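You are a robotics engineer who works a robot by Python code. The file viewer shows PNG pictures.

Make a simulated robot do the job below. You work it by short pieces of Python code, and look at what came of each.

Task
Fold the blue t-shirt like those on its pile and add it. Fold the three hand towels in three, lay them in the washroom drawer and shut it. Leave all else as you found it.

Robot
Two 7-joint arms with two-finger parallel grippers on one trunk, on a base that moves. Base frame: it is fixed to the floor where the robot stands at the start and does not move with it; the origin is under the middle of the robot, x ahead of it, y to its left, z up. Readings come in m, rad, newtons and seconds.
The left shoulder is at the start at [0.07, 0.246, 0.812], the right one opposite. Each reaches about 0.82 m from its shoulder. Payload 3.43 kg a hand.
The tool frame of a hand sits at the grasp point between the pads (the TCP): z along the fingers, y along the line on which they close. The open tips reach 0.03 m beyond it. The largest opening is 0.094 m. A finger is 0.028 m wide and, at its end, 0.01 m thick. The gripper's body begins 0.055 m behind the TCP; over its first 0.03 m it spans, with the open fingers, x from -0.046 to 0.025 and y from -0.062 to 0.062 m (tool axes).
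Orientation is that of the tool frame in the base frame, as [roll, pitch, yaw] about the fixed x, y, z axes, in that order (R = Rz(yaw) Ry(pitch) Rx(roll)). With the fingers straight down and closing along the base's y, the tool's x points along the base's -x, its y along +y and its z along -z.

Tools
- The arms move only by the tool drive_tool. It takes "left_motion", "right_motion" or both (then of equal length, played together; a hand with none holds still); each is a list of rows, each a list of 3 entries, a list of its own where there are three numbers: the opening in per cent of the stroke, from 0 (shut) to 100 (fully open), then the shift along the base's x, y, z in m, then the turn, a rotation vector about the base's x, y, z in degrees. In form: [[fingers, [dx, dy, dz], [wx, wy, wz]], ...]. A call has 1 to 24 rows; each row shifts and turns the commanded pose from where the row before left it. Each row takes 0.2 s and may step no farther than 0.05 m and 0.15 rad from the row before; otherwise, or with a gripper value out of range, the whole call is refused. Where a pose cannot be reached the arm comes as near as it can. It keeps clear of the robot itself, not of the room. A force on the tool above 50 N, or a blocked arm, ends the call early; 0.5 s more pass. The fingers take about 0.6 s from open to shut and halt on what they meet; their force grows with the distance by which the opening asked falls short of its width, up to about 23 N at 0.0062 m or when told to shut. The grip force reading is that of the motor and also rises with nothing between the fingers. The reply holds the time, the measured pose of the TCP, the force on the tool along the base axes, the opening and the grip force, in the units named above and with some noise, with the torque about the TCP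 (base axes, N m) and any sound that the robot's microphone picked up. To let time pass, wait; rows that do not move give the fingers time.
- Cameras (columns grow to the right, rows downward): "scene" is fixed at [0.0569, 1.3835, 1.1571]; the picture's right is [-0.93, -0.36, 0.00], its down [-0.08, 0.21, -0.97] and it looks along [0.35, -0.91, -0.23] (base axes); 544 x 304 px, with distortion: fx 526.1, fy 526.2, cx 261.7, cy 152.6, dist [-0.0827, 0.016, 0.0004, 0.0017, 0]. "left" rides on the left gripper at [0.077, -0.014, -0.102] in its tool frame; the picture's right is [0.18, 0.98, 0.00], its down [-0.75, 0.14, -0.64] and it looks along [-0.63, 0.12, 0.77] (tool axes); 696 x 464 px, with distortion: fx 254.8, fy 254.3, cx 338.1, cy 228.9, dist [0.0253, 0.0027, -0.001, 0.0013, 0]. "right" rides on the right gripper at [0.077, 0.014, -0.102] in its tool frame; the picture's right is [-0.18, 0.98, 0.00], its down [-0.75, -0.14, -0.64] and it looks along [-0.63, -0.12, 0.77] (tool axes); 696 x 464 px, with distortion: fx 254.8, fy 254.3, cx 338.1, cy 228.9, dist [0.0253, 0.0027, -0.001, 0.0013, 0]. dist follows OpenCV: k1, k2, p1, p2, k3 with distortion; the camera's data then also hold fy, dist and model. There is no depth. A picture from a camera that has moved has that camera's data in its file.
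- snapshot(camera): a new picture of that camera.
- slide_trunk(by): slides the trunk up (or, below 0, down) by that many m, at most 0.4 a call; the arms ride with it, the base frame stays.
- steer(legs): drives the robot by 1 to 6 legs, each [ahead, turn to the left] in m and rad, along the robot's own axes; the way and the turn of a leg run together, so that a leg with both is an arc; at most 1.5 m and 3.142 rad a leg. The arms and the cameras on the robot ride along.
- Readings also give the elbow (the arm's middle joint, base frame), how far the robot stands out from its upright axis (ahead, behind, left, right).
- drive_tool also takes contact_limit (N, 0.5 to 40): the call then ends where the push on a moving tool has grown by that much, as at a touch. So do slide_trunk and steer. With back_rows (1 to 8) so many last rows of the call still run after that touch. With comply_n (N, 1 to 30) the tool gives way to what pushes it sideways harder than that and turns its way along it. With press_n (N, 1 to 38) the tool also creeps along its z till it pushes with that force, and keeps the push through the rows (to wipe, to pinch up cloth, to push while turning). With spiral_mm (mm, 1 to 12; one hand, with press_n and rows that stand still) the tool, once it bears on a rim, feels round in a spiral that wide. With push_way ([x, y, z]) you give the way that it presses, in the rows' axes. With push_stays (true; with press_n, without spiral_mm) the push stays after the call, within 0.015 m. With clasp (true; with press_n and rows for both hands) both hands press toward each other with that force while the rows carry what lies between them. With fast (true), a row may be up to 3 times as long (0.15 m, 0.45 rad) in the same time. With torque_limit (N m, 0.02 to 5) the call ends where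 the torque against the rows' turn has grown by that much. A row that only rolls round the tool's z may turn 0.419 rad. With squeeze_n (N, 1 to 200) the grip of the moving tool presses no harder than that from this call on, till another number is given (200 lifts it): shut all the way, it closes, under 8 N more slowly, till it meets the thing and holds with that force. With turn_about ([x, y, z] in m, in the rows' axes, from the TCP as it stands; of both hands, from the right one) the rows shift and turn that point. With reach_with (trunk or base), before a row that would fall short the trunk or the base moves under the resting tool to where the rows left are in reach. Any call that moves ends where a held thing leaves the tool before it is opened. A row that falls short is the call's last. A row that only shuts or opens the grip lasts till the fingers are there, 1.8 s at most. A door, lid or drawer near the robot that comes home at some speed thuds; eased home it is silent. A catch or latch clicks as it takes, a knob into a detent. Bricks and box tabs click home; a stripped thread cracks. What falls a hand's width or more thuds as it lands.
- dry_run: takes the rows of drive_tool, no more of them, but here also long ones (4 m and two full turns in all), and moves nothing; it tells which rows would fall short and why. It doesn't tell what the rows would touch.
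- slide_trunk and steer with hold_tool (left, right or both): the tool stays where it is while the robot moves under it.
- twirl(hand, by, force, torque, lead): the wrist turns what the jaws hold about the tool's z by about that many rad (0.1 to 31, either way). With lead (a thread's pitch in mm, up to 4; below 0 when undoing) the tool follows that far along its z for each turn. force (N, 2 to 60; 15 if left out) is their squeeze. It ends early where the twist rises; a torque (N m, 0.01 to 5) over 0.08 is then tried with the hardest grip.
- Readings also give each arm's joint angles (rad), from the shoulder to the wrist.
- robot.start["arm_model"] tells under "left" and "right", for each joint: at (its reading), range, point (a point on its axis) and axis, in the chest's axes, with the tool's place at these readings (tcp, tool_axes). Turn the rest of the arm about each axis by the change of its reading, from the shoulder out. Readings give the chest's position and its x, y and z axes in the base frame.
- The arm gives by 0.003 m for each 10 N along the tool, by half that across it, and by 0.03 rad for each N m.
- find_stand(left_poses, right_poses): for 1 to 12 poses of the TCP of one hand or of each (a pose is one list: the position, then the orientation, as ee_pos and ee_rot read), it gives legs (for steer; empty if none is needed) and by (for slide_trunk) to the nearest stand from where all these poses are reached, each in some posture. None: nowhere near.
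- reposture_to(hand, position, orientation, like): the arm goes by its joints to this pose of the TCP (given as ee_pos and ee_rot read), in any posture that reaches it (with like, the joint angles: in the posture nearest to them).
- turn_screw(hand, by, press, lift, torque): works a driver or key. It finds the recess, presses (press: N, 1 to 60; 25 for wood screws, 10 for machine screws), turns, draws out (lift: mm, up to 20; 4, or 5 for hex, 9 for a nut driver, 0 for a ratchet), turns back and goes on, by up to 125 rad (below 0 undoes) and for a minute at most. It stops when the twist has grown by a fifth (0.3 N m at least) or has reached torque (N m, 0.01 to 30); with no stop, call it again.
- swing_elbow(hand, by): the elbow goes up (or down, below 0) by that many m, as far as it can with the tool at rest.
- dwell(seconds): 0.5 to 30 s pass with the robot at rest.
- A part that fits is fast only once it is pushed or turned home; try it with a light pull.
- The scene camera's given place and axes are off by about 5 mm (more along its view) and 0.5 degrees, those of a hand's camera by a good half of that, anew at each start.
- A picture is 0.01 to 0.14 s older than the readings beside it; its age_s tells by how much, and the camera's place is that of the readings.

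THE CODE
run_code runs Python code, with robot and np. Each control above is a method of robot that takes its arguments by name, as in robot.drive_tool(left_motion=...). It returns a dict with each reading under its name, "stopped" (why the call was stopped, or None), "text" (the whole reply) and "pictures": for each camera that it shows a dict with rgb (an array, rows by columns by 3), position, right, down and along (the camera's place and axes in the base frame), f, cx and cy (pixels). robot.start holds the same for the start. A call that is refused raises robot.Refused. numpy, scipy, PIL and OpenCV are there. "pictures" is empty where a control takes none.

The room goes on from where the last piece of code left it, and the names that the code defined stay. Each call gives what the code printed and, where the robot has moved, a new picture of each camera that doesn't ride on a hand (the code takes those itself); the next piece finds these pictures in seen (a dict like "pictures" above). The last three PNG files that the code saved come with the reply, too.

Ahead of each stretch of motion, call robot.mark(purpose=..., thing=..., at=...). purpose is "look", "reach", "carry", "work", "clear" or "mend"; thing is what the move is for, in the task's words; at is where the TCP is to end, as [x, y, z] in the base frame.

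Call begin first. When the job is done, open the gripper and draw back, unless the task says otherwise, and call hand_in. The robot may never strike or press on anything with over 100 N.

Request:
begin()

```text
The code runs in /workdir/runs/start0.
clock: 0.0
left_ee_pos: [0.5471, 0.2264, 0.9017]
left_ee_rot: [3.142, 0.0, 3.142]
left_ft_force: [0.0, 0.0, 0.0]
left_moment: [0.0, 0.0, 0.0]
left_gripper_width: 0.0939
left_gripper_force: 0.0
left_joint angles: [2.728, 0.04, 0.117, 1.169, 0.527, -1.901, 0.703]
left_elbow: [0.213, 0.255, 1.065]
right_ee_pos: [0.3483, -0.0851, 0.8765]
right_ee_rot: [-3.14, 0.0, -3.14]
right_ft_force: [0.0, 0.0, 0.0]
right_moment: [0.0, 0.0, 0.0]
right_gripper_width: 0.0939
right_gripper_force: 0.1
right_joint angles: [2.655, 0.59, 1.208, 1.911, -0.023, -1.955, 1.801]
right_elbow: [0.199, -0.384, 1.033]
trunk travel left (down, up): [-0.392, 0.448]
robot x, y, heading: [0.0029, 0.0014, 0.002]
stands out: [0.61, 0.27, 0.31, 0.46]
chest position: [0.0001, 0.0001, 0.8116]
chest axes: [[1.0, 0.0, -0.0001], [0.0, 1.0, 0.0], [0.0001, 0.0, 1.0]]
at 0 s; pictures: scene
```

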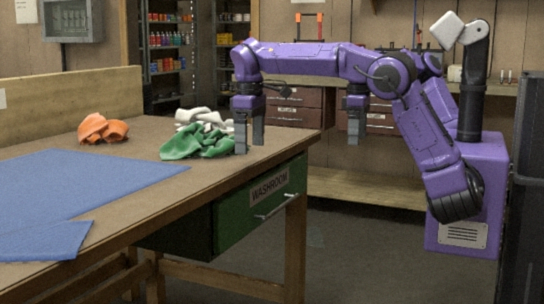

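```python
import numpy as np, cv2, os
from PIL import Image
print(robot.start.keys())
print(os.getcwd())
def save(pic,name,s=1):
    im=Image.fromarray(pic['rgb'])
    if s!=1: im=im.resize((int(im.width*s),int(im.height*s)),Image.LANCZOS)
    im.save(name)
P={}
for c in ['scene','left','right']:
    r=robot.snapshot(camera=c)
    print(r.keys())
    p=r['pictures'][c] if 'pictures' in r else r
    P[c]=p
    print({k:v for k,v in p.items() if k!='rgb'})
save(P['scene'],'scene.png',3);save(P['left'],'left.png',2);save(P['right'],'right.png',2)
print(robot.start['arm_model'])
print(robot.start['text'])
```

```text
dict_keys(['stopped', 'text', 'clock', 'left_ee_pos', 'left_ee_rot', 'left_ft_force', 'left_moment', 'left_gripper_width', 'left_gripper_force', 'left_joint angles', 'left_elbow', 'right_ee_pos', 'right_ee_rot', 'right_ft_force', 'right_moment', 'right_gripper_width', 'right_gripper_force', 'right_joint angles', 'right_elbow', 'trunk travel left (down, up)', 'robot x, y, heading', 'stands out', 'chest position', 'chest axes', 'pictures', 'arm_model'])
/workdir/runs/start0
dict_keys(['stopped', 'text', 'taken', 'pictures'])
{'position': array([0.0569, 1.3835, 1.1571]), 'right': array([-0.9313, -0.3641,  0.    ]), 'down': array([-0.0835,  0.2135, -0.9734]), 'along': array([ 0.3544, -0.9065, -0.2292]), 'f': 526.1, 'cx': 261.7, 'cy': 152.6, 'fy': 526.2, 'dist': array([-0.0827,  0.016 ,  0.0004,  0.0017,  0.    ]), 'model': 'radial', 'age_s': 0.039}
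dict_keys(['stopped', 'text', 'taken', 'pictures'])
{'position': array([0.4684, 0.2116, 1.0038]), 'right': array([-0.1841,  0.9829, -0.    ]), 'down': array([0.754 , 0.1412, 0.6415]), 'along': array([ 0.6306,  0.1181, -0.7671]), 'f': 254.8, 'cx': 338.1, 'cy': 228.9, 'fy': 254.3, 'dist': array([ 0.0253,  0.0027, -0.001 ,  0.0013,  0.    ]), 'model': 'radial', 'age_s': 0.046}
dict_keys(['stopped', 'text', 'taken', 'pictures'])
{'position': array([ 0.2707, -0.0705,  0.9768]), 'right': array([ 1.829e-01,  9.831e-01, -6.000e-04]), 'down': array([ 0.7536, -0.1398,  0.6423]), 'along': array([ 0.6314, -0.1179, -0.7664]), 'f': 254.8, 'cx': 338.1, 'cy': 228.9, 'fy': 254.3, 'dist': array([ 0.0253,  0.0027, -0.001 ,  0.0013,  0.    ]), 'model': 'radial', 'age_s': 0.052}
{'left': {'at': [2.72725, 0.04102, 0.11729, 1.17007, 0.52674, -1.90084, 0.70267], 'range': [[-1.15192, 2.96706], [-0.40143, 2.56563], [-2.56563, 2.56563], [0.03491, 2.51327], [-2.86234, 2.86234], [-2.86234, 2.86234], [-3.00197, 3.00197]], 'point': [[0.0699, 0.1771, 0.0001], [0.0699, 0.2463, 0.0001], [0.1048, 0.2498, 0.0795], [0.2134, 0.2547, 0.2532], [0.3204, 0.2473, 0.282], [0.5468, 0.2265, 0.2804], [0.5469, 0.2265, 0.2254]], 'axis': [[0.0, -1.0, 0.0], [-0.9154, 0.0, 0.4025], [-0.4021, -0.0409, -0.9147], [0.0907, 0.9923, -0.0843], [-0.9958, 0.0916, 0.0071], [-0.5595, -0.6607, 0.5004], [0.0, 0.0003, 1.0]], 'slides': [False, False, False, False, False, False, False], 'tcp': [0.5469, 0.2264, 0.0904], 'tool_axes': [[-1.0, -0.0002, 0.0], [-0.0002, 1.0, -0.0003], [0.0, -0.0003, -1.0]]}, 'right': {'at': [2.65395, 0.58905, 1.20707, 1.91079, -0.02217, -1.95529, 1.80048], 'range': [[-1.15192, 2.96706], [-0.40143, 2.56563], [-2.56563, 2.56563], [0.03491, 2.51327], [-2.86234, 2.86234], [-2.86234, 2.86234], [-3.00197, 3.00197]],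 'point': [[0.0699, -0.1771, 0.0001], [0.0699, -0.2463, 0.0001], [0.1037, -0.2945, 0.0639], [0.1992, -0.3841, 0.2214], [0.258, -0.2937, 0.2481], [0.348, -0.085, 0.2551], [0.348, -0.085, 0.2001]], 'axis': [[0.0, -1.0, 0.0], [0.8835, 0.0, -0.4684], [0.3895, -0.5556, 0.7346], [-0.7331, 0.2957, 0.6124], [0.3957, 0.9179, 0.0305], [0.8432, 0.198, -0.4998], [0.0007, -0.0009, -1.0]], 'slides': [False, False, False, False, False, False, False], 'tcp': [0.3481, -0.0851, 0.0651], 'tool_axes': [[-1.0, -0.0016, -0.0007], [-0.0016, 1.0, -0.0009], [0.0007, -0.0009, -1.0]]}}
clock: 0.0
left_ee_pos: [0.5471, 0.2264, 0.9017]
left_ee_rot: [3.142, 0.0, 3.142]
left_ft_force: [0.0, 0.0, 0.0]
left_moment: [0.0, 0.0, 0.0]
left_gripper_width: 0.0939
left_gripper_force: 0.0
left_joint angles: [2.728, 0.04, 0.117, 1.169, 0.527, -1.901, 0.703]
left_elbow: [0.213, 0.255, 1.065]
right_ee_pos: [0.3483, -0.0851, 0.8765]
right_ee_rot: [-3.14, 0.0, -3.14]
right_ft_force: [0.0, 0.0, 0.0]
right_moment: [0.0, 0.0, 0.0]
right_gripper_width: 0.0939
right_gripper_force: 0.1
right_joint angles: [2.655, 0.59, 1.208, 1.911, -0.023, -1.955, 1.801]
right_elbow: [0.199, -0.384, 1.033]
trunk travel left (down, up): [-0.392, 0.448]
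robot x, y, heading: [0.0029, 0.0014, 0.002]
stands out: [0.61, 0.27, 0.31, 0.46]
chest position: [0.0001, 0.0001, 0.8116]
chest axes: [[1.0, 0.0, -0.0001], [0.0, 1.0, 0.0], [0.0001, 0.0, 1.0]]
at 0 s; pictures: scene.png, left.png, right.png
```

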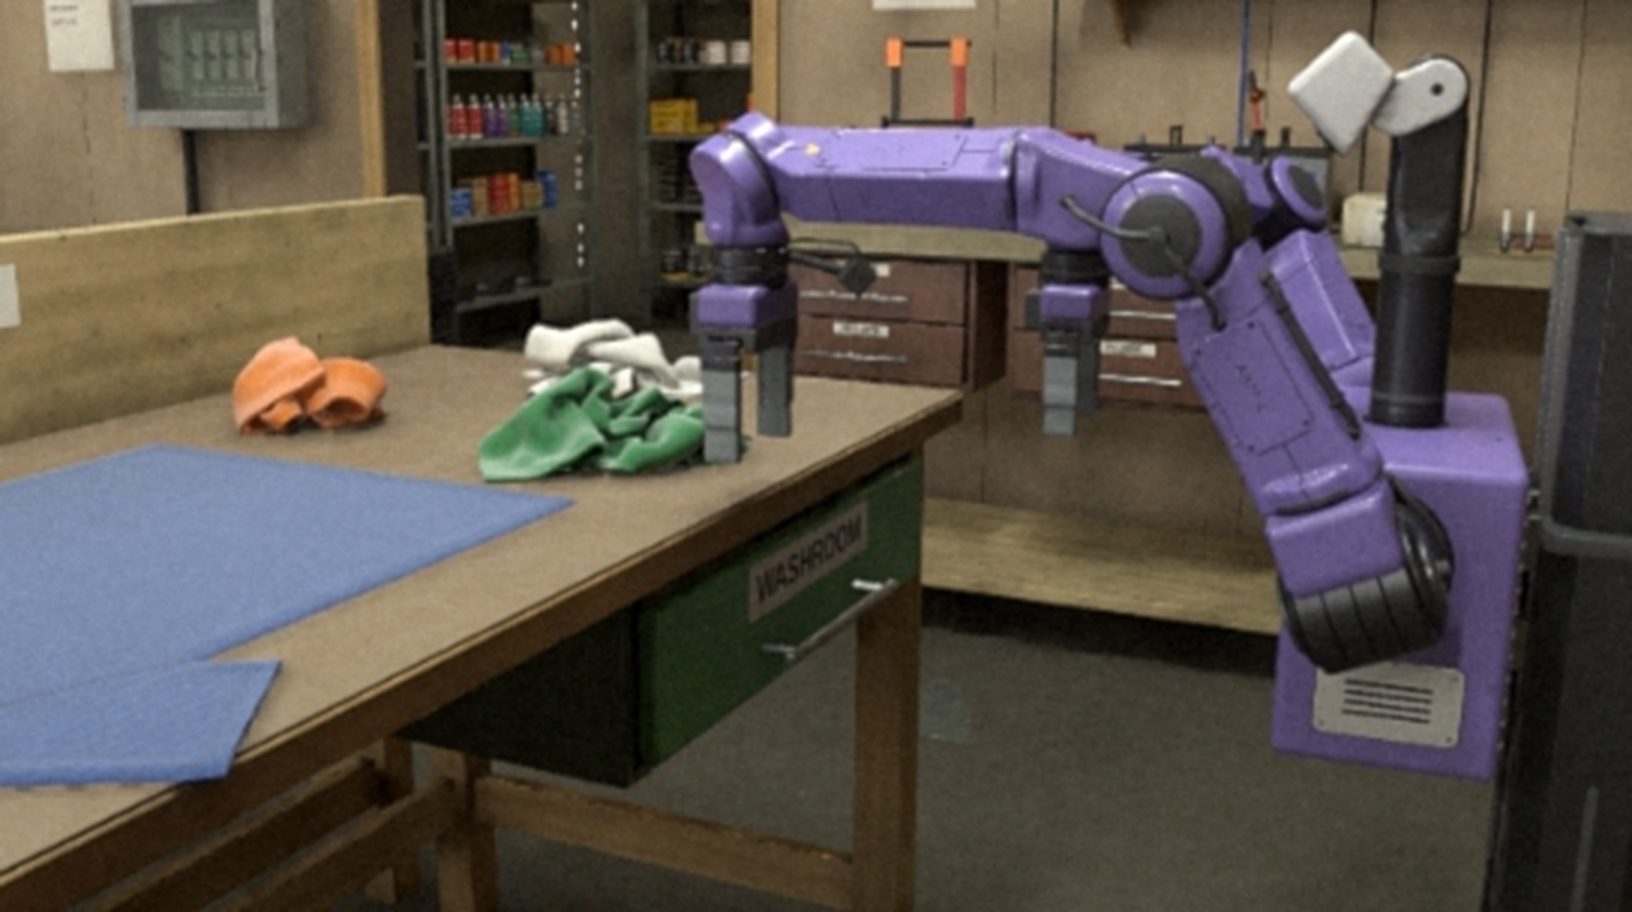

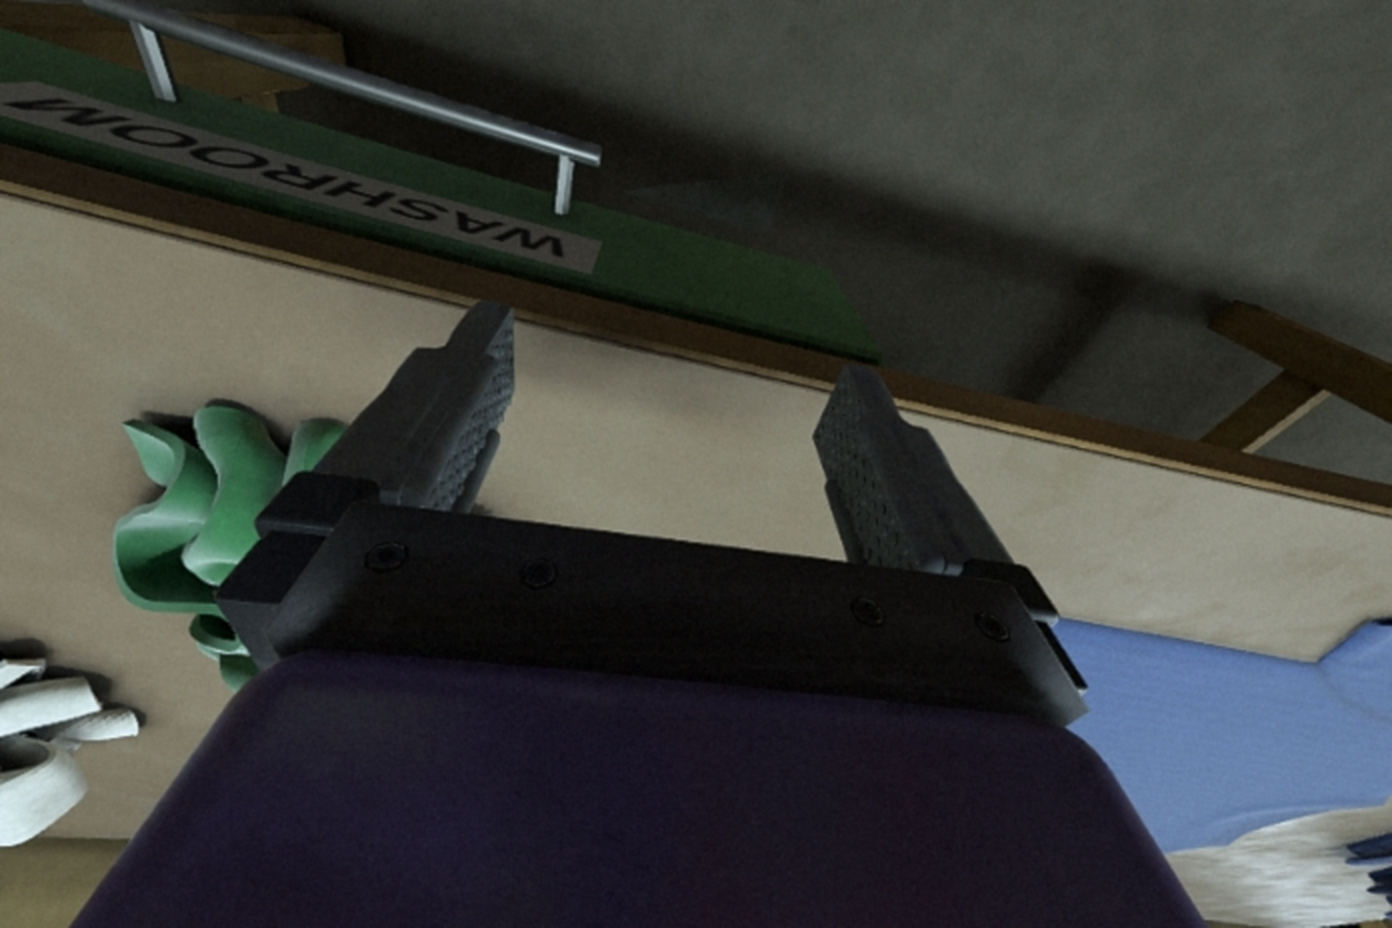

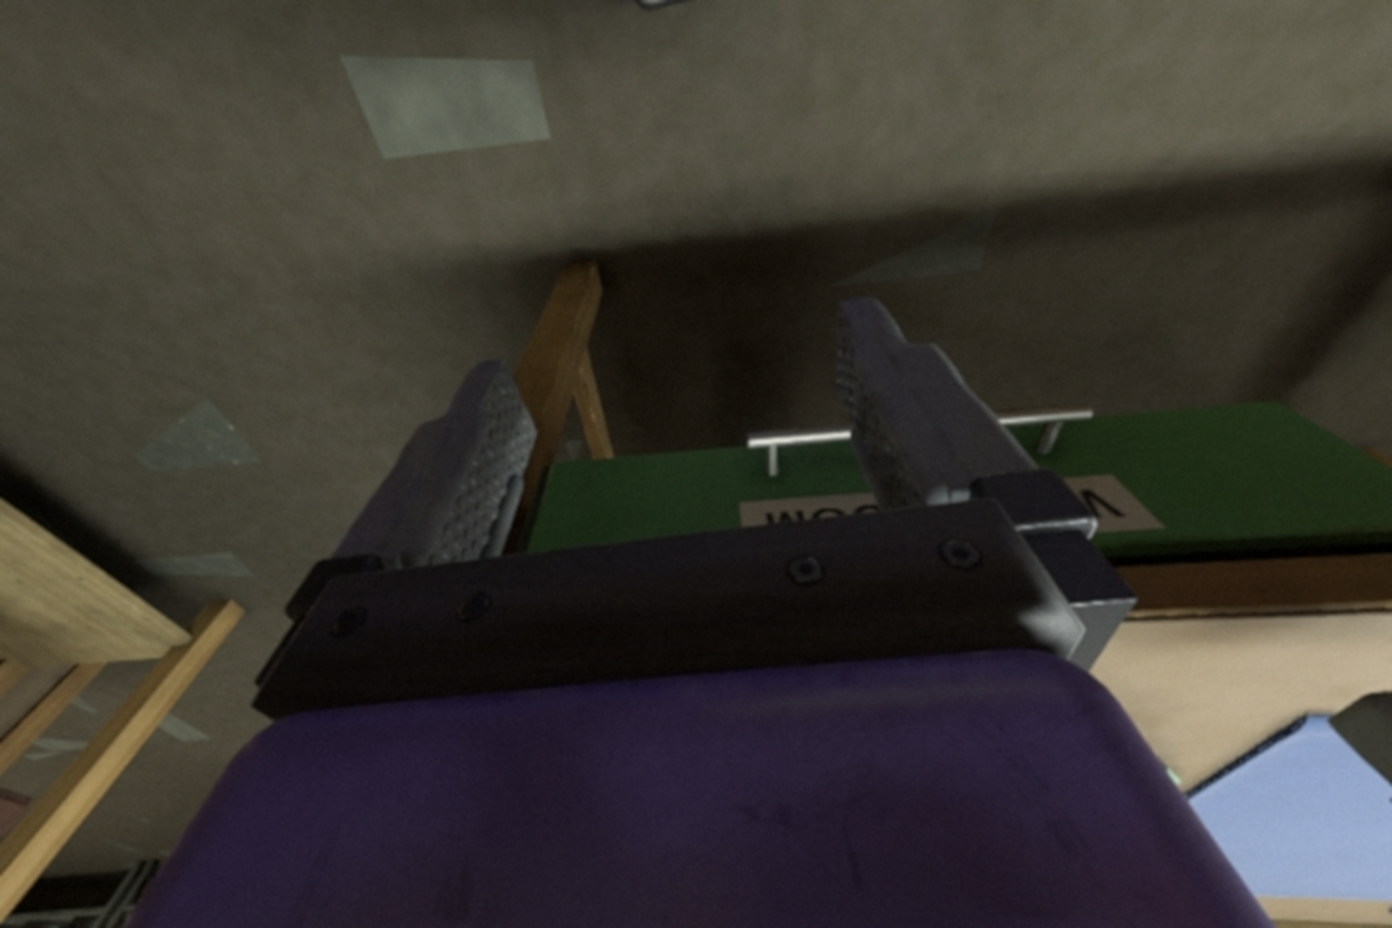

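```python
from scipy.spatial.transform import Rotation as Rot
def Kmat(p): return np.array([[p['f'],0,p['cx']],[0,p.get('fy',p['f']),p['cy']],[0,0,1.]])
def Rc(p): return np.array([p['right'],p['down'],p['along']])
def ray(p,u,v):
    x=cv2.undistortPoints(np.array([[[u,v]]],float),Kmat(p),np.array(p['dist'],float))[0,0]
    d=Rc(p).T@np.array([x[0],x[1],1.]); return np.array(p['position']),d/np.linalg.norm(d)
def onz(p,u,v,z):
    o,d=ray(p,u,v); return o+d*(z-o[2])/d[2]
def proj(p,X):
    X=np.atleast_2d(np.array(X,float)); c=(X-np.array(p['position']))@Rc(p).T
    x=c[:,0]/c[:,2];y=c[:,1]/c[:,2]
    k1,k2,p1,p2,k3=p['dist'];r2=x*x+y*y
    s=1+k1*r2+k2*r2*r2+k3*r2**3
    xd=x*s+2*p1*x*y+p2*(r2+2*x*x); yd=y*s+p1*(r2+2*y*y)+2*p2*x*y
    uv=np.stack([p['f']*xd+p['cx'],p.get('fy',p['f'])*yd+p['cy']],1)
    uv[(c[:,2]<=0.01)|(r2>4)]=-1e4
    return uv
def tri(obs):
    A=np.zeros((3,3));b=np.zeros(3);rs=[]
    for p,u,v in obs:
        o,d=ray(p,u,v);M=np.eye(3)-np.outer(d,d);A+=M;b+=M@o;rs.append((o,M))
    X=np.linalg.solve(A,b)
    return X.round(4),[round(float(np.linalg.norm(M@(X-o))),4) for o,M in rs]
def ortho(p,z,x0,x1,y0,y1,res=0.001,grid=0.1,gain=1.0):
    # image: up = +x, left = +y
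    xs=np.arange(x1,x0,-res);ys=np.arange(y1,y0,-res)
    Xg,Yg=np.meshgrid(xs,ys,indexing='ij')
    uv=proj(p,np.stack([Xg.ravel(),Yg.ravel(),np.full(Xg.size,z)],1)).astype(np.float32)
    im=cv2.remap(p['rgb'],uv[:,0].reshape(Xg.shape),uv[:,1].reshape(Xg.shape),cv2.INTER_CUBIC)
    im=np.clip(im.astype(float)*gain,0,255).astype(np.uint8)
    im=np.ascontiguousarray(im)
    if grid:
        ov=im.copy()
        for x in np.arange(np.ceil(x0/grid)*grid,x1,grid):
            r=int(round((x1-x)/res));cv2.line(ov,(0,r),(im.shape[1],r),(255,255,0),1)
        for y in np.arange(np.ceil(y0/grid)*grid,y1,grid):
            c=int(round((y1-y)/res));cv2.line(ov,(c,0),(c,im.shape[0]),(255,255,0),1)
        im=cv2.addWeighted(ov,0.3,im,0.7,0)
        for x in np.arange(np.ceil(x0/grid)*grid,x1,grid):
            r=int(round((x1-x)/res));cv2.putText(im,'%.2f'%x,(2,r-2),0,0.45,(255,255,0),1)
        for y in np.arange(np.ceil(y0/grid)*grid,y1,grid):
            c=int(round((y1-y)/res));cv2.putText(im,'%.2f'%y,(c+2,12),0,0.45,(255,255,0),1)
    return im
def sv(a,name): Image.fromarray(a).save(name)
S,L,R=P['scene'],P['left'],P['right']
print('handle end +y',tri([(S,765/3,650/3),(L,600/2,156/2),(R,1091/2,414/2)]))
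print('handle end -y',tri([(S,895/3,585/3),(L,88/2,2/2),(R,749/2,441/2)]))
print('post base +y',tri([(L,562/2,211/2),(R,1044/2,451/2)]))
print('post base -y',tri([(L,168/2,99/2),(R,773/2,475/2)]))
print('shirt armpit',tri([(S,207/3,659/3),(L,1316/2,662/2)]))
print('shirt hem corner',tri([(S,574/3,501/3),(R,1306/2,716/2)]))
print('label',tri([(S,750/3,568/3),(L,593/2,275/2),(R,1165/2,529/2)]))
print('drawer bottom +y',tri([(S,640/3,778/3),(L,823/2,267/2),(R,1280/2,403/2)]))
print('drawer top +y',tri([(S,638/3,603/3),(L,882/2,362/2)]))
print('drawer bottom -y',tri([(S,920/3,575/3),(R,552/2,463/2)]))
```

```text
handle end +y (array([0.5366, 0.1808, 0.6764]), [0.0095, 0.0065, 0.0036])
handle end -y (array([ 0.5118, -0.0612,  0.6725]), [0.0081, 0.0057, 0.0028])
post base +y (array([0.5647, 0.1587, 0.6722]), [0.0014, 0.0014])
post base -y (array([ 0.5512, -0.0438,  0.6729]), [0.0014, 0.0014])
shirt armpit (array([0.7109, 0.6791, 0.822 ]), [0.0013, 0.0013])
shirt hem corner (array([0.6853, 0.2614, 0.8204]), [0.0004, 0.0004])
label (array([0.5631, 0.1853, 0.7551]), [0.0052, 0.0043, 0.003])
drawer bottom +y (array([0.5841, 0.3469, 0.6266]), [0.0035, 0.0062, 0.0063])
drawer top +y (array([0.583 , 0.3431, 0.7667]), [0.0032, 0.0032])
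drawer bottom -y (array([ 0.5324, -0.2316,  0.6325]), [0.0062, 0.0062])
at 0 s; pictures: none, as the robot has not moved
```

```python
ZT=0.817
sv(ortho(S,ZT,0.4,1.5,-0.5,1.0,0.0012),'a.png')
sv(ortho(L,ZT,0.4,1.6,-0.5,1.8,0.0016),'b.png')
im=Image.fromarray(L['rgb']).crop((500,280,696,464)).resize((1176,1104),Image.LANCZOS);im.save('c.png')
```

```text
at 0 s; pictures: a.png, b.png, c.png
```

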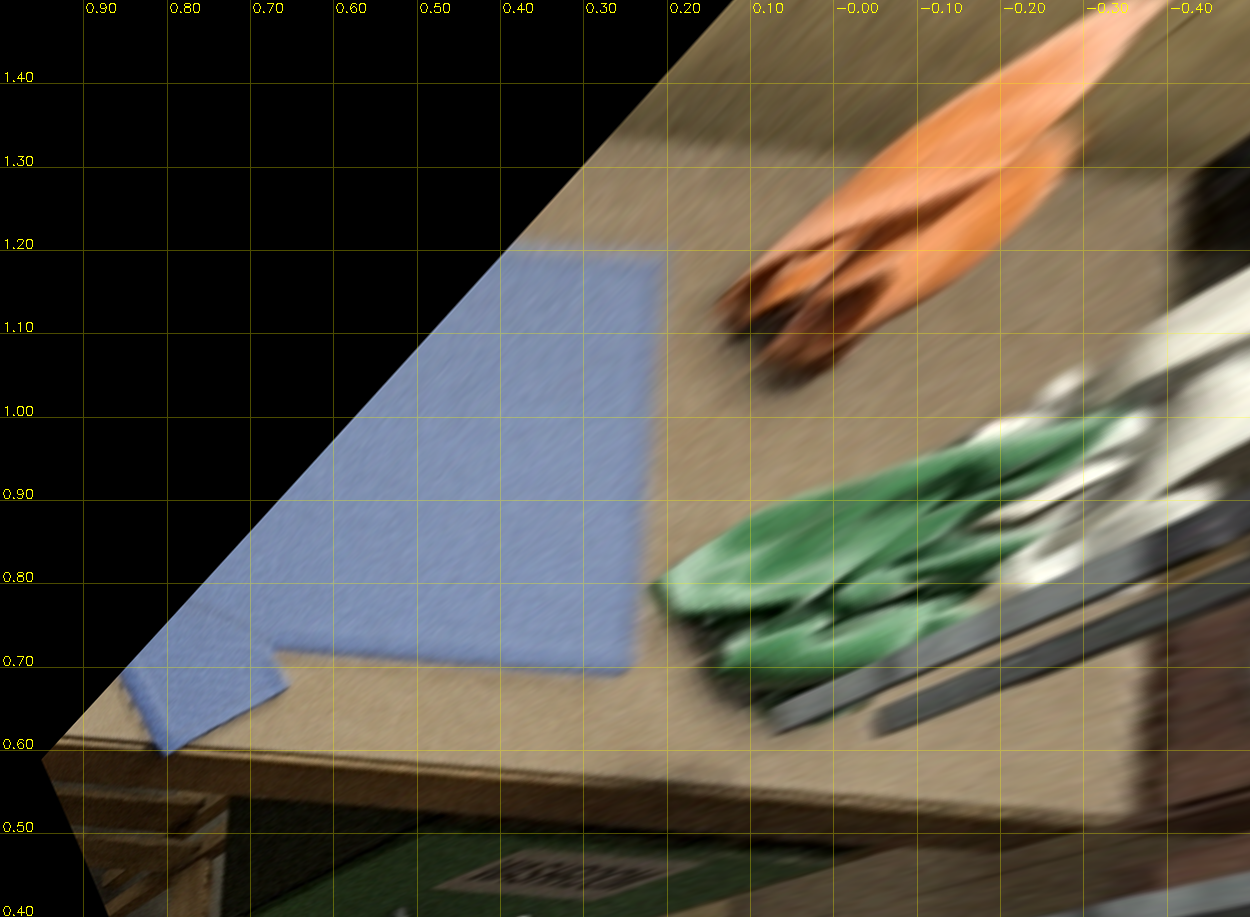

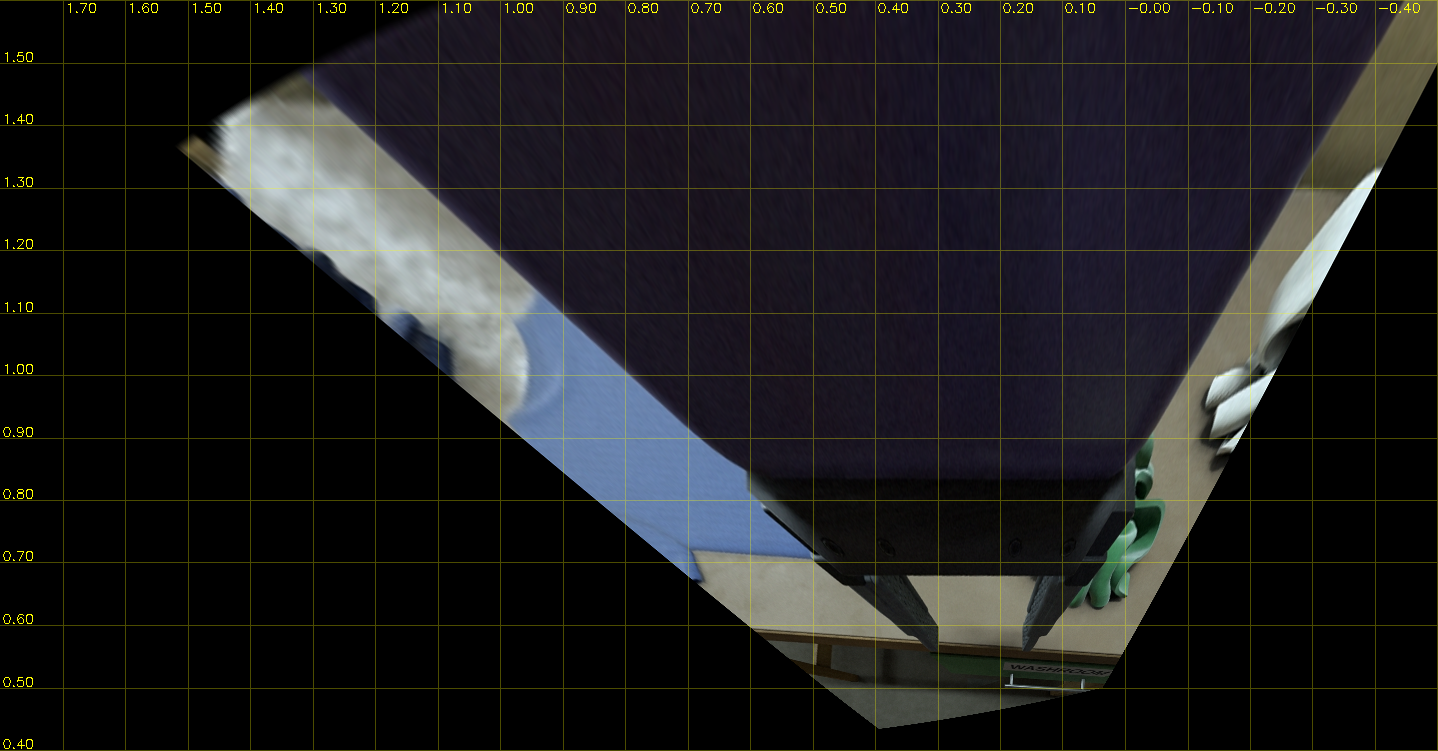

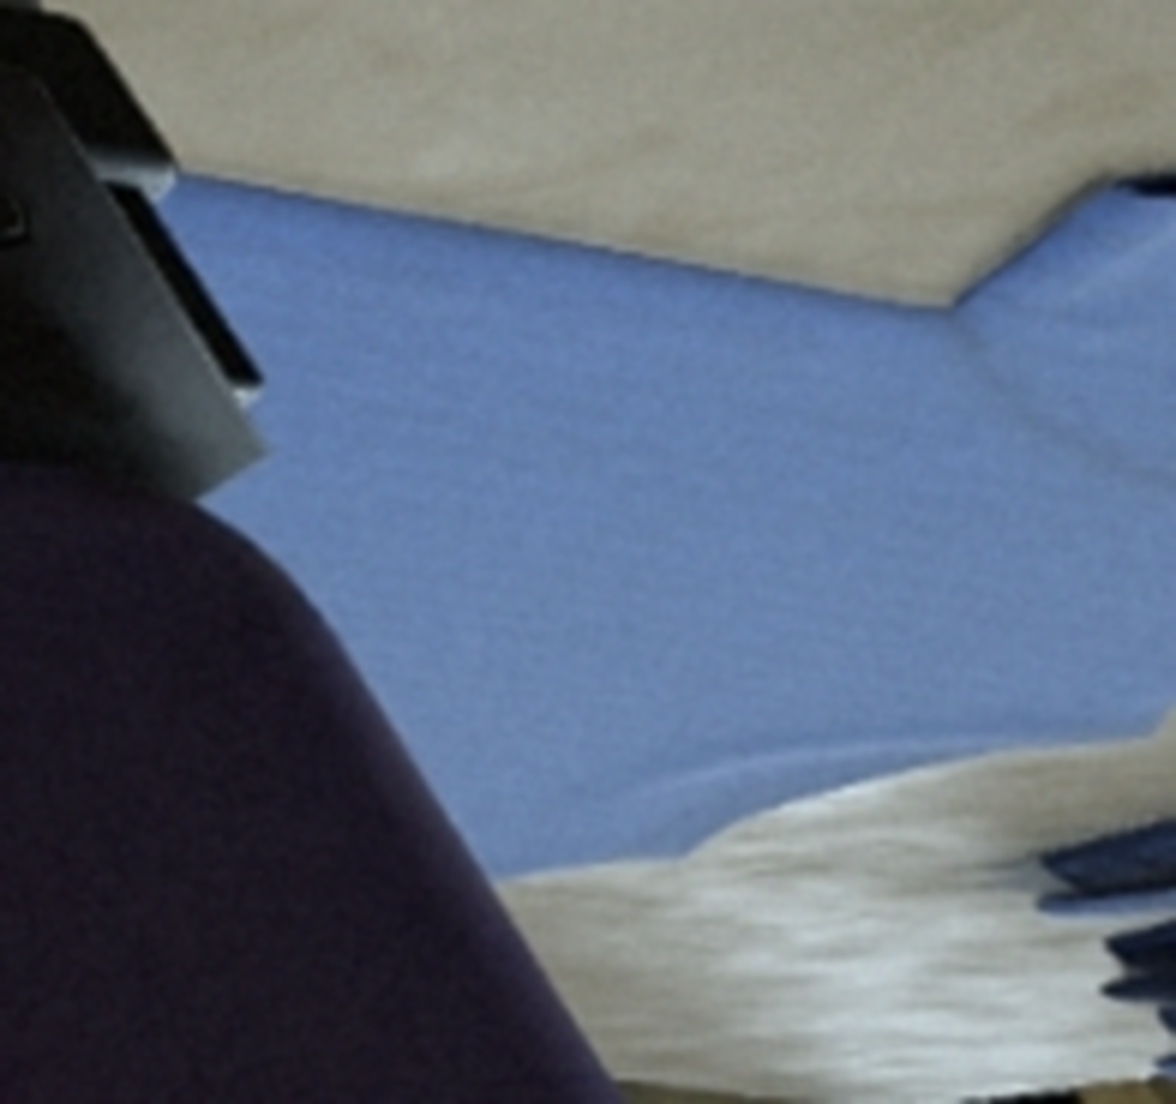

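```python
print('leg foot',onz(L,1225/2,312/2,0), 'leg -y', onz(R,580/2,268/2,0), 'base bit',onz(R,660/2,5/2,0.3))
ST={'r':robot.start}
def show(r,keys=('clock','stopped')):
    ST['r']=r if 'left_ee_pos' in r else ST['r']
    print('t',r.get('clock'),'stopped',r.get('stopped'))
    for h in ('left','right'):
        print(h,np.round(r[h+'_ee_pos'],4),np.round(r[h+'_ee_rot'],3),'F',np.round(r[h+'_ft_force'],1),'w',r[h+'_gripper_width'],'gf',r[h+'_gripper_force'],'elb',r[h+'_elbow'])
    print('base',r['robot x, y, heading'],'chest',r['chest position'])
def snap(c): return robot.snapshot(camera=c)['pictures'][c]
robot.mark(purpose='look',thing='blue t-shirt and its pile',at=[0.547,0.226,1.23])
r=robot.slide_trunk(by=0.33);show(r)
L1,R1=snap('left'),snap('right')
def upr(p,name,s=2,gain=1.0):
    a=np.clip(p['rgb'][::-1,::-1].astype(float)*gain,0,255).astype(np.uint8)
    im=Image.fromarray(a); im.resize((int(im.width*s),int(im.height*s)),Image.LANCZOS).save(name)
upr(L1,'a.png');upr(R1,'b.png')
sv(ortho(L1,ZT,0.4,1.6,-0.5,1.8,0.0016),'c.png')
```

```text
leg foot [0.71481243 1.38085064 0.        ] leg -y [ 0.57909202 -0.31445326  0.        ] base bit [ 0.25531001 -0.08468873  0.3       ]
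t 4.6 stopped None
left [0.5474 0.2265 1.2308] [3.142 0.    3.142] F [ 0.1 -0.3 -0.3] w 0.0939 gf 0.1 elb [0.214, 0.255, 1.394]
right [ 0.3482 -0.0854  1.2061] [-3.14  0.   -3.14] F [ 0.3 -0.1 -0.9] w 0.0939 gf 0.0 elb [0.199, -0.384, 1.363]
base [0.0029, 0.0014, 0.002] chest [0.0003, 0.0001, 1.141]
at 5 s; pictures: scene, a.png, b.png, c.png
```

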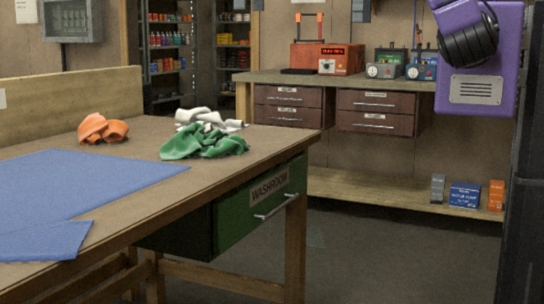

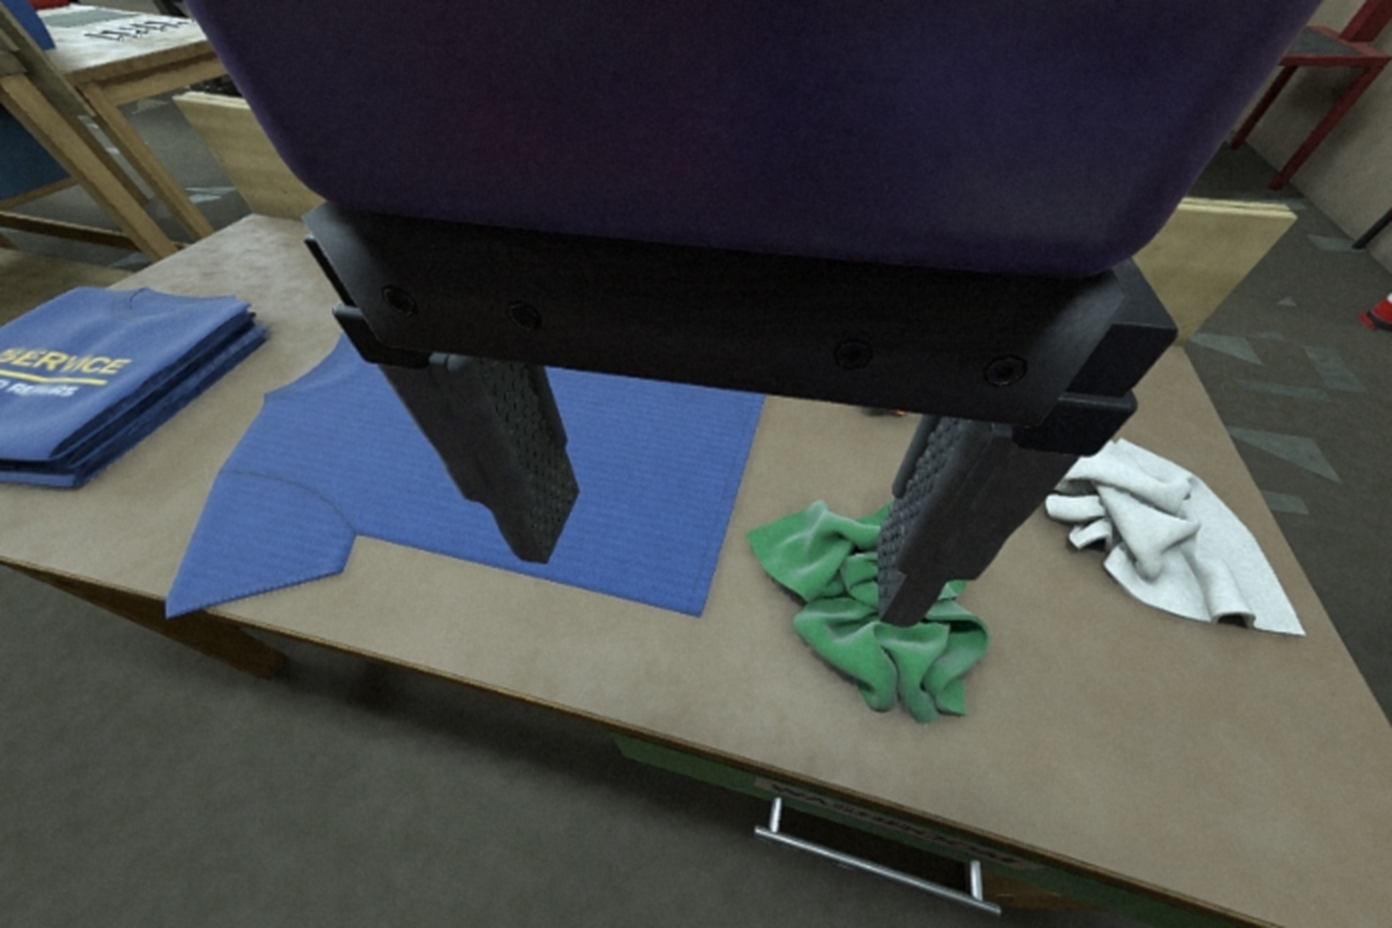

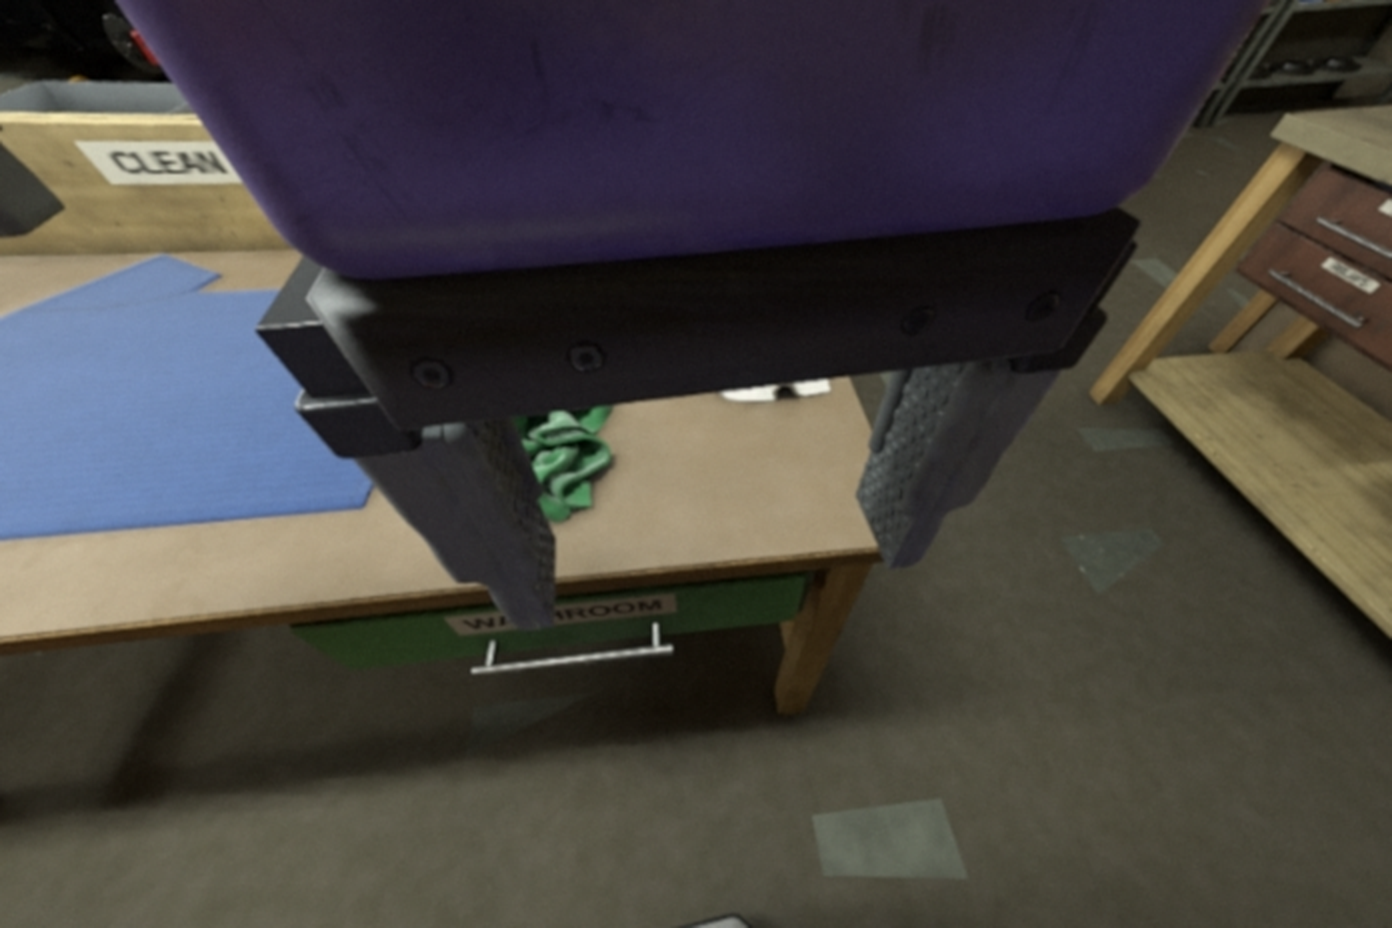

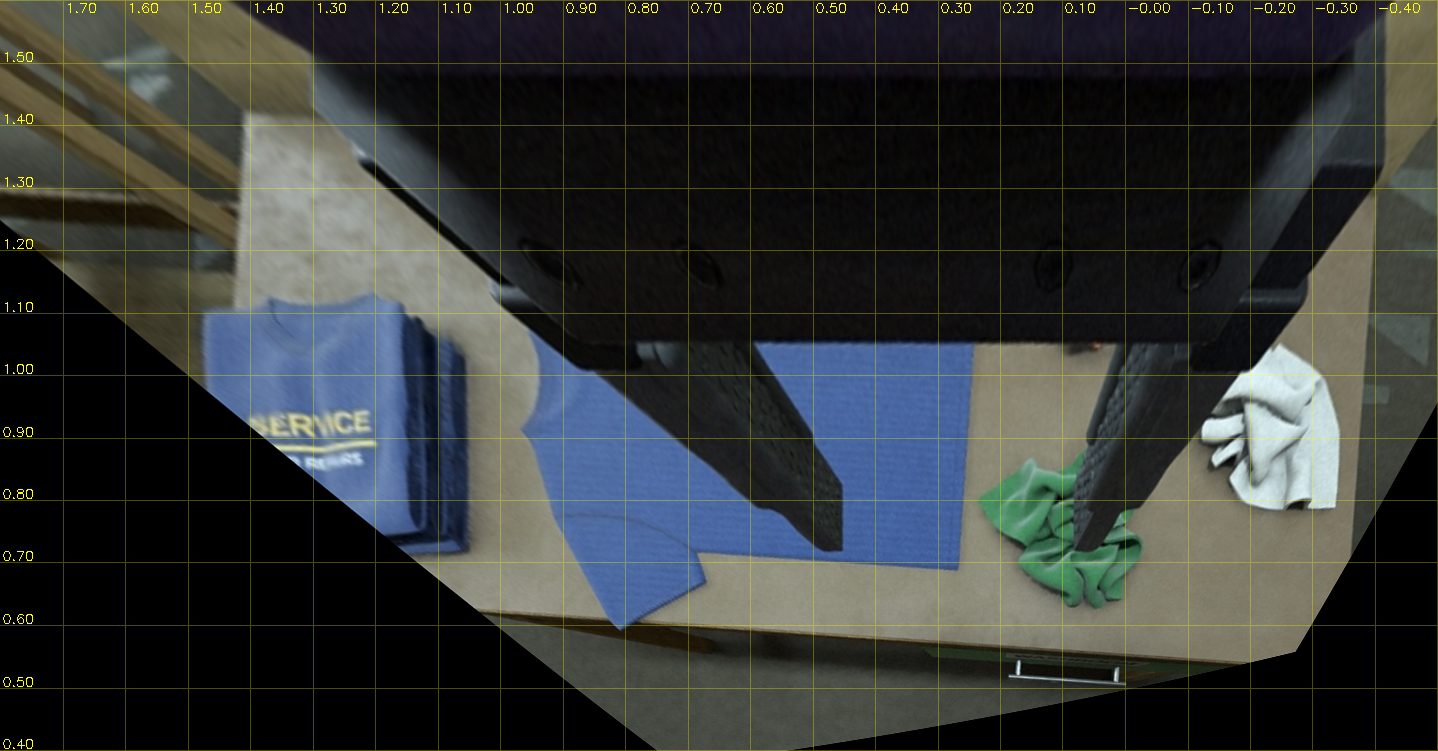

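```python
def avgsnap(c,n=6):
    ps=[snap(c) for i in range(n)]
    p=dict(ps[-1]); p['rgb']=np.mean([q['rgb'].astype(float) for q in ps],0).round().astype(np.uint8); return p
L1=avgsnap('left');R1=avgsnap('right');S1=avgsnap('scene')
def zoom(p,box,name,s=6,gain=1.0,flip=True):
    # box in flipped px coords
    a=p['rgb'][::-1,::-1] if flip else p['rgb']
    a=np.clip(a.astype(float)*gain,0,255).astype(np.uint8)
    im=Image.fromarray(a).crop(box); im.resize((im.width*s,im.height*s),Image.BICUBIC).save(name)
zoom(L1,(0,120,190,270),'a.png',7,1.4)
sv(ortho(R1,ZT,0.4,1.6,-0.5,1.3,0.0014),'b.png')
zoom(S1,(50,90,280,180),'c.png',6,1.2,False)
def fl(u,v,s=2,box=(0,0)): # flipped, scaled picture -> raw px
    return 695-((u+0.5)/s-0.5+box[0]), 463-((v+0.5)/s-0.5+box[1])
print('hem corner',tri([(L1,*fl(701,617)),(R1,*fl(364,508)),(R,1306/2,716/2)]))
print('armpit',tri([(L1,*fl(356,535)),(L,1316/2,662/2)]))
print('handle',tri([(L1,*fl(755,830)),(R1,*fl(472,671)),(L,600/2,156/2),(R,1091/2,414/2)]))
print('handle',tri([(L1,*fl(1000,910)),(R1,*fl(672,649)),(L,88/2,2/2),(R,749/2,441/2)]))
```

```text
hem corner (array([0.689 , 0.2652, 0.8183]), [0.0019, 0.0015, 0.0014])
armpit (array([0.7127, 0.6805, 0.8225]), [0.0004, 0.0004])
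handle (array([0.5322, 0.1788, 0.6737]), [0.001, 0.0021, 0.0018, 0.0017])
handle (array([ 0.5167, -0.0616,  0.67  ]), [0.0009, 0.0026, 0.0015, 0.0016])
at 5 s; pictures: a.png, b.png, c.png
```

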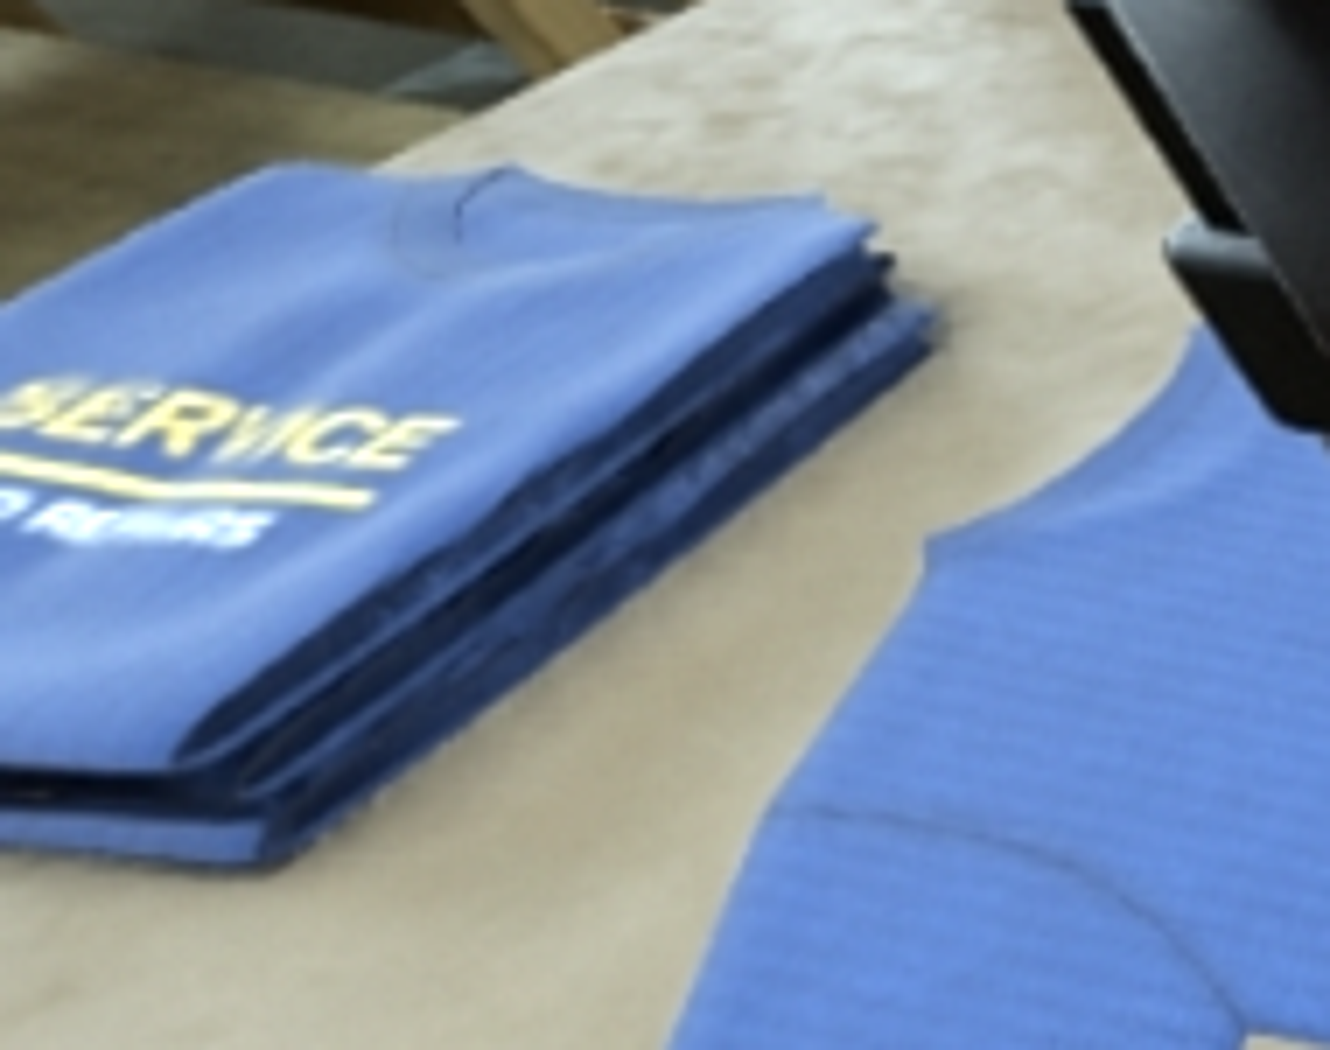

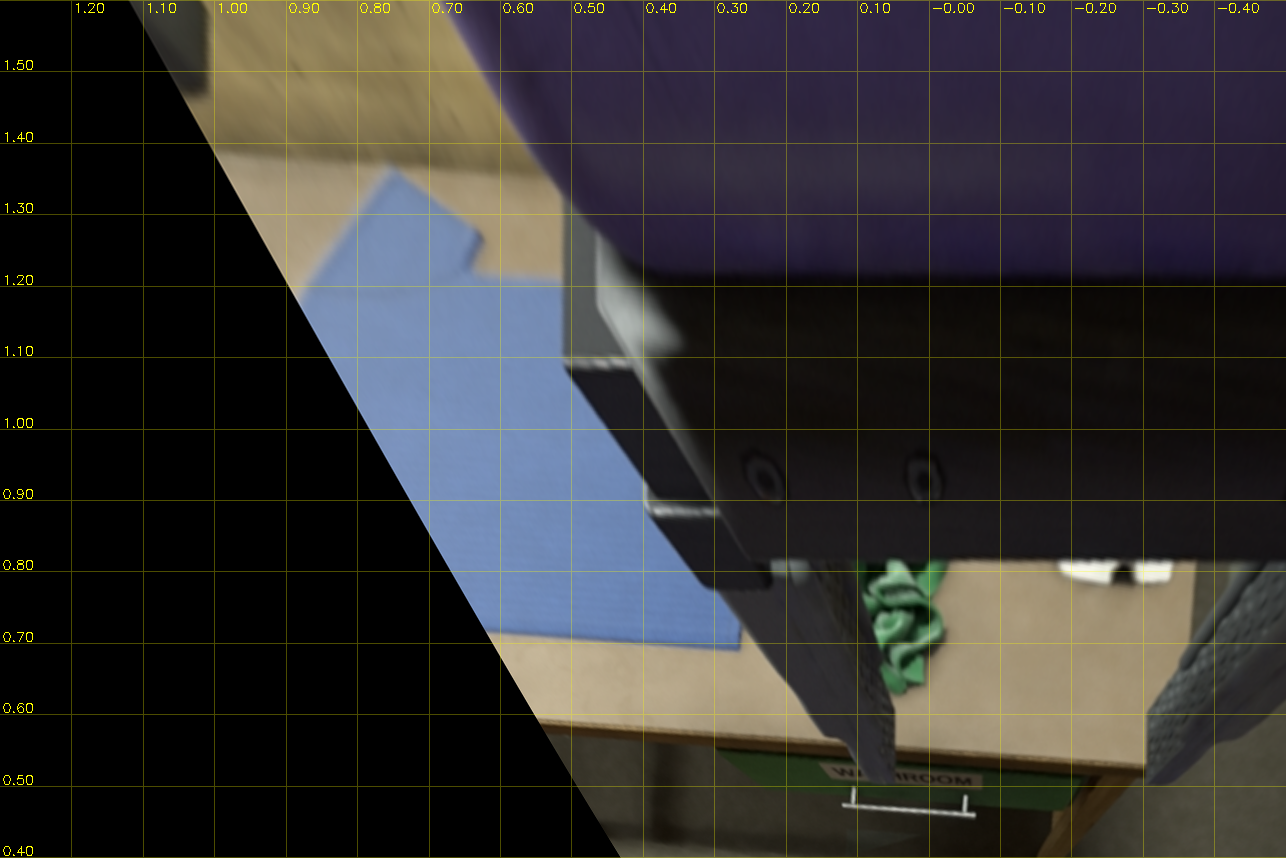

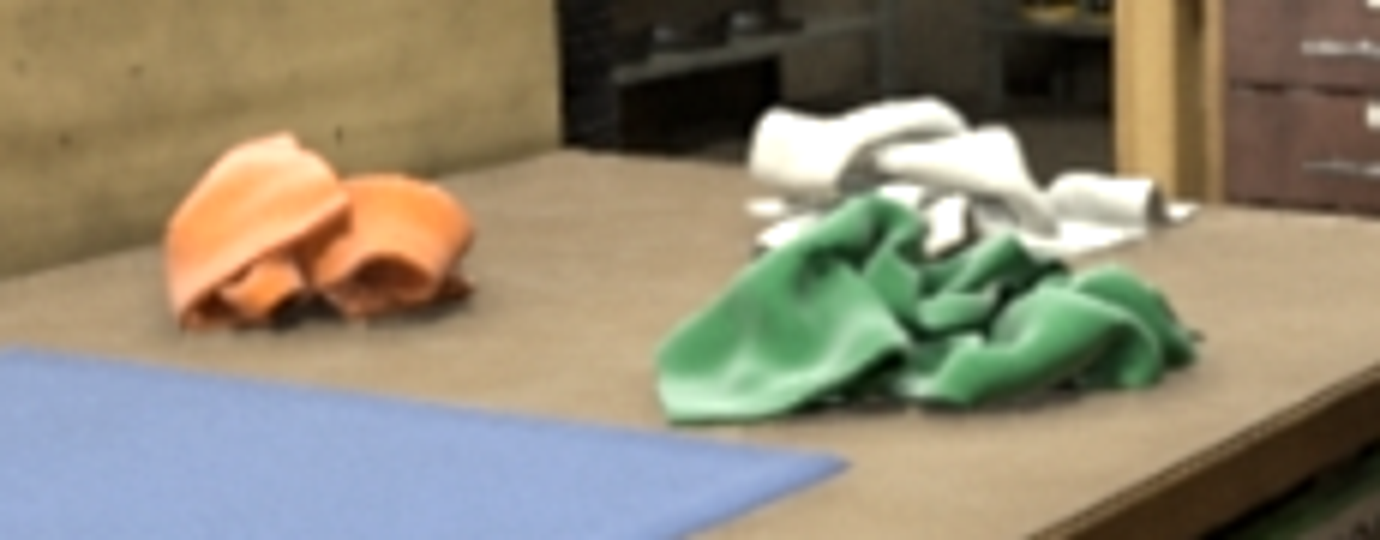

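```python
def ony(p,u,v,y):
    o,d=ray(p,u,v); return o+d*(y-o[1])/d[1]
for y in (0.0,0.1,0.15):
    print('column front',y,ony(S1,500,280,y).round(3),ony(S1,514,125,y).round(3),'chest front bottom',ony(S1,435,110,y).round(3), 'chest back',ony(S1,512,117,y).round(3))
# table edge
e=[onz(L1,*fl(u,v),0.817) for u,v in [(10,557),(400,661),(800,776),(1280,925)]]+[onz(R1,*fl(u,v),0.817) for u,v in [(10,636),(400,595),(870,548)]]
e=np.array(e);print(e.round(3)); print(np.polyfit(e[:,1],e[:,0],1))
robot.mark(purpose='reach',thing='blue t-shirt',at=[0.64,0.79,0.85])
r=robot.steer(legs=[[0,1.1]]);show(r)
L2,R2=avgsnap('left',3),avgsnap('right',3)
upr(L2,'a.png',gain=1.3);upr(R2,'b.png')
```

```text
column front 0.0 [-0.073  0.     0.521] [-0.063  0.     0.933] chest front bottom [0.126 0.    0.959] chest back [-0.057  0.     0.953]
column front 0.1 [-0.064  0.1    0.567] [-0.055  0.1    0.95 ] chest front bottom [0.121 0.1   0.973] chest back [-0.049  0.1    0.968]
column front 0.15 [-0.059  0.15   0.59 ] [-0.05   0.15   0.958] chest front bottom [0.118 0.15  0.98 ] chest back [-0.045  0.15   0.975]
[[ 0.627  1.028  0.817]
 [ 0.591  0.551  0.817]
 [ 0.563  0.153  0.817]
 [ 0.542 -0.197  0.817]
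 [ 0.593  0.541  0.817]
 [ 0.566  0.201  0.817]
 [ 0.53  -0.295  0.817]]
[0.07178927 0.55271934]
t 8.0 stopped None
left [0.0532 0.5899 1.2317] [ 3.141  0.    -2.053] F [0.2 0.1 0.2] w 0.0939 gf 0.0 elb [-0.1269, 0.308, 1.394]
right [0.2375 0.2691 1.2061] [-3.142  0.    -2.051] F [ 0.1  0.5 -0.3] w 0.0939 gf 0.1 elb [0.432, -0.002, 1.363]
base [0.0007, -0.0013, 1.093] chest [0.0005, -0.0001, 1.1411]
at 8 s; pictures: scene, a.png, b.png
```

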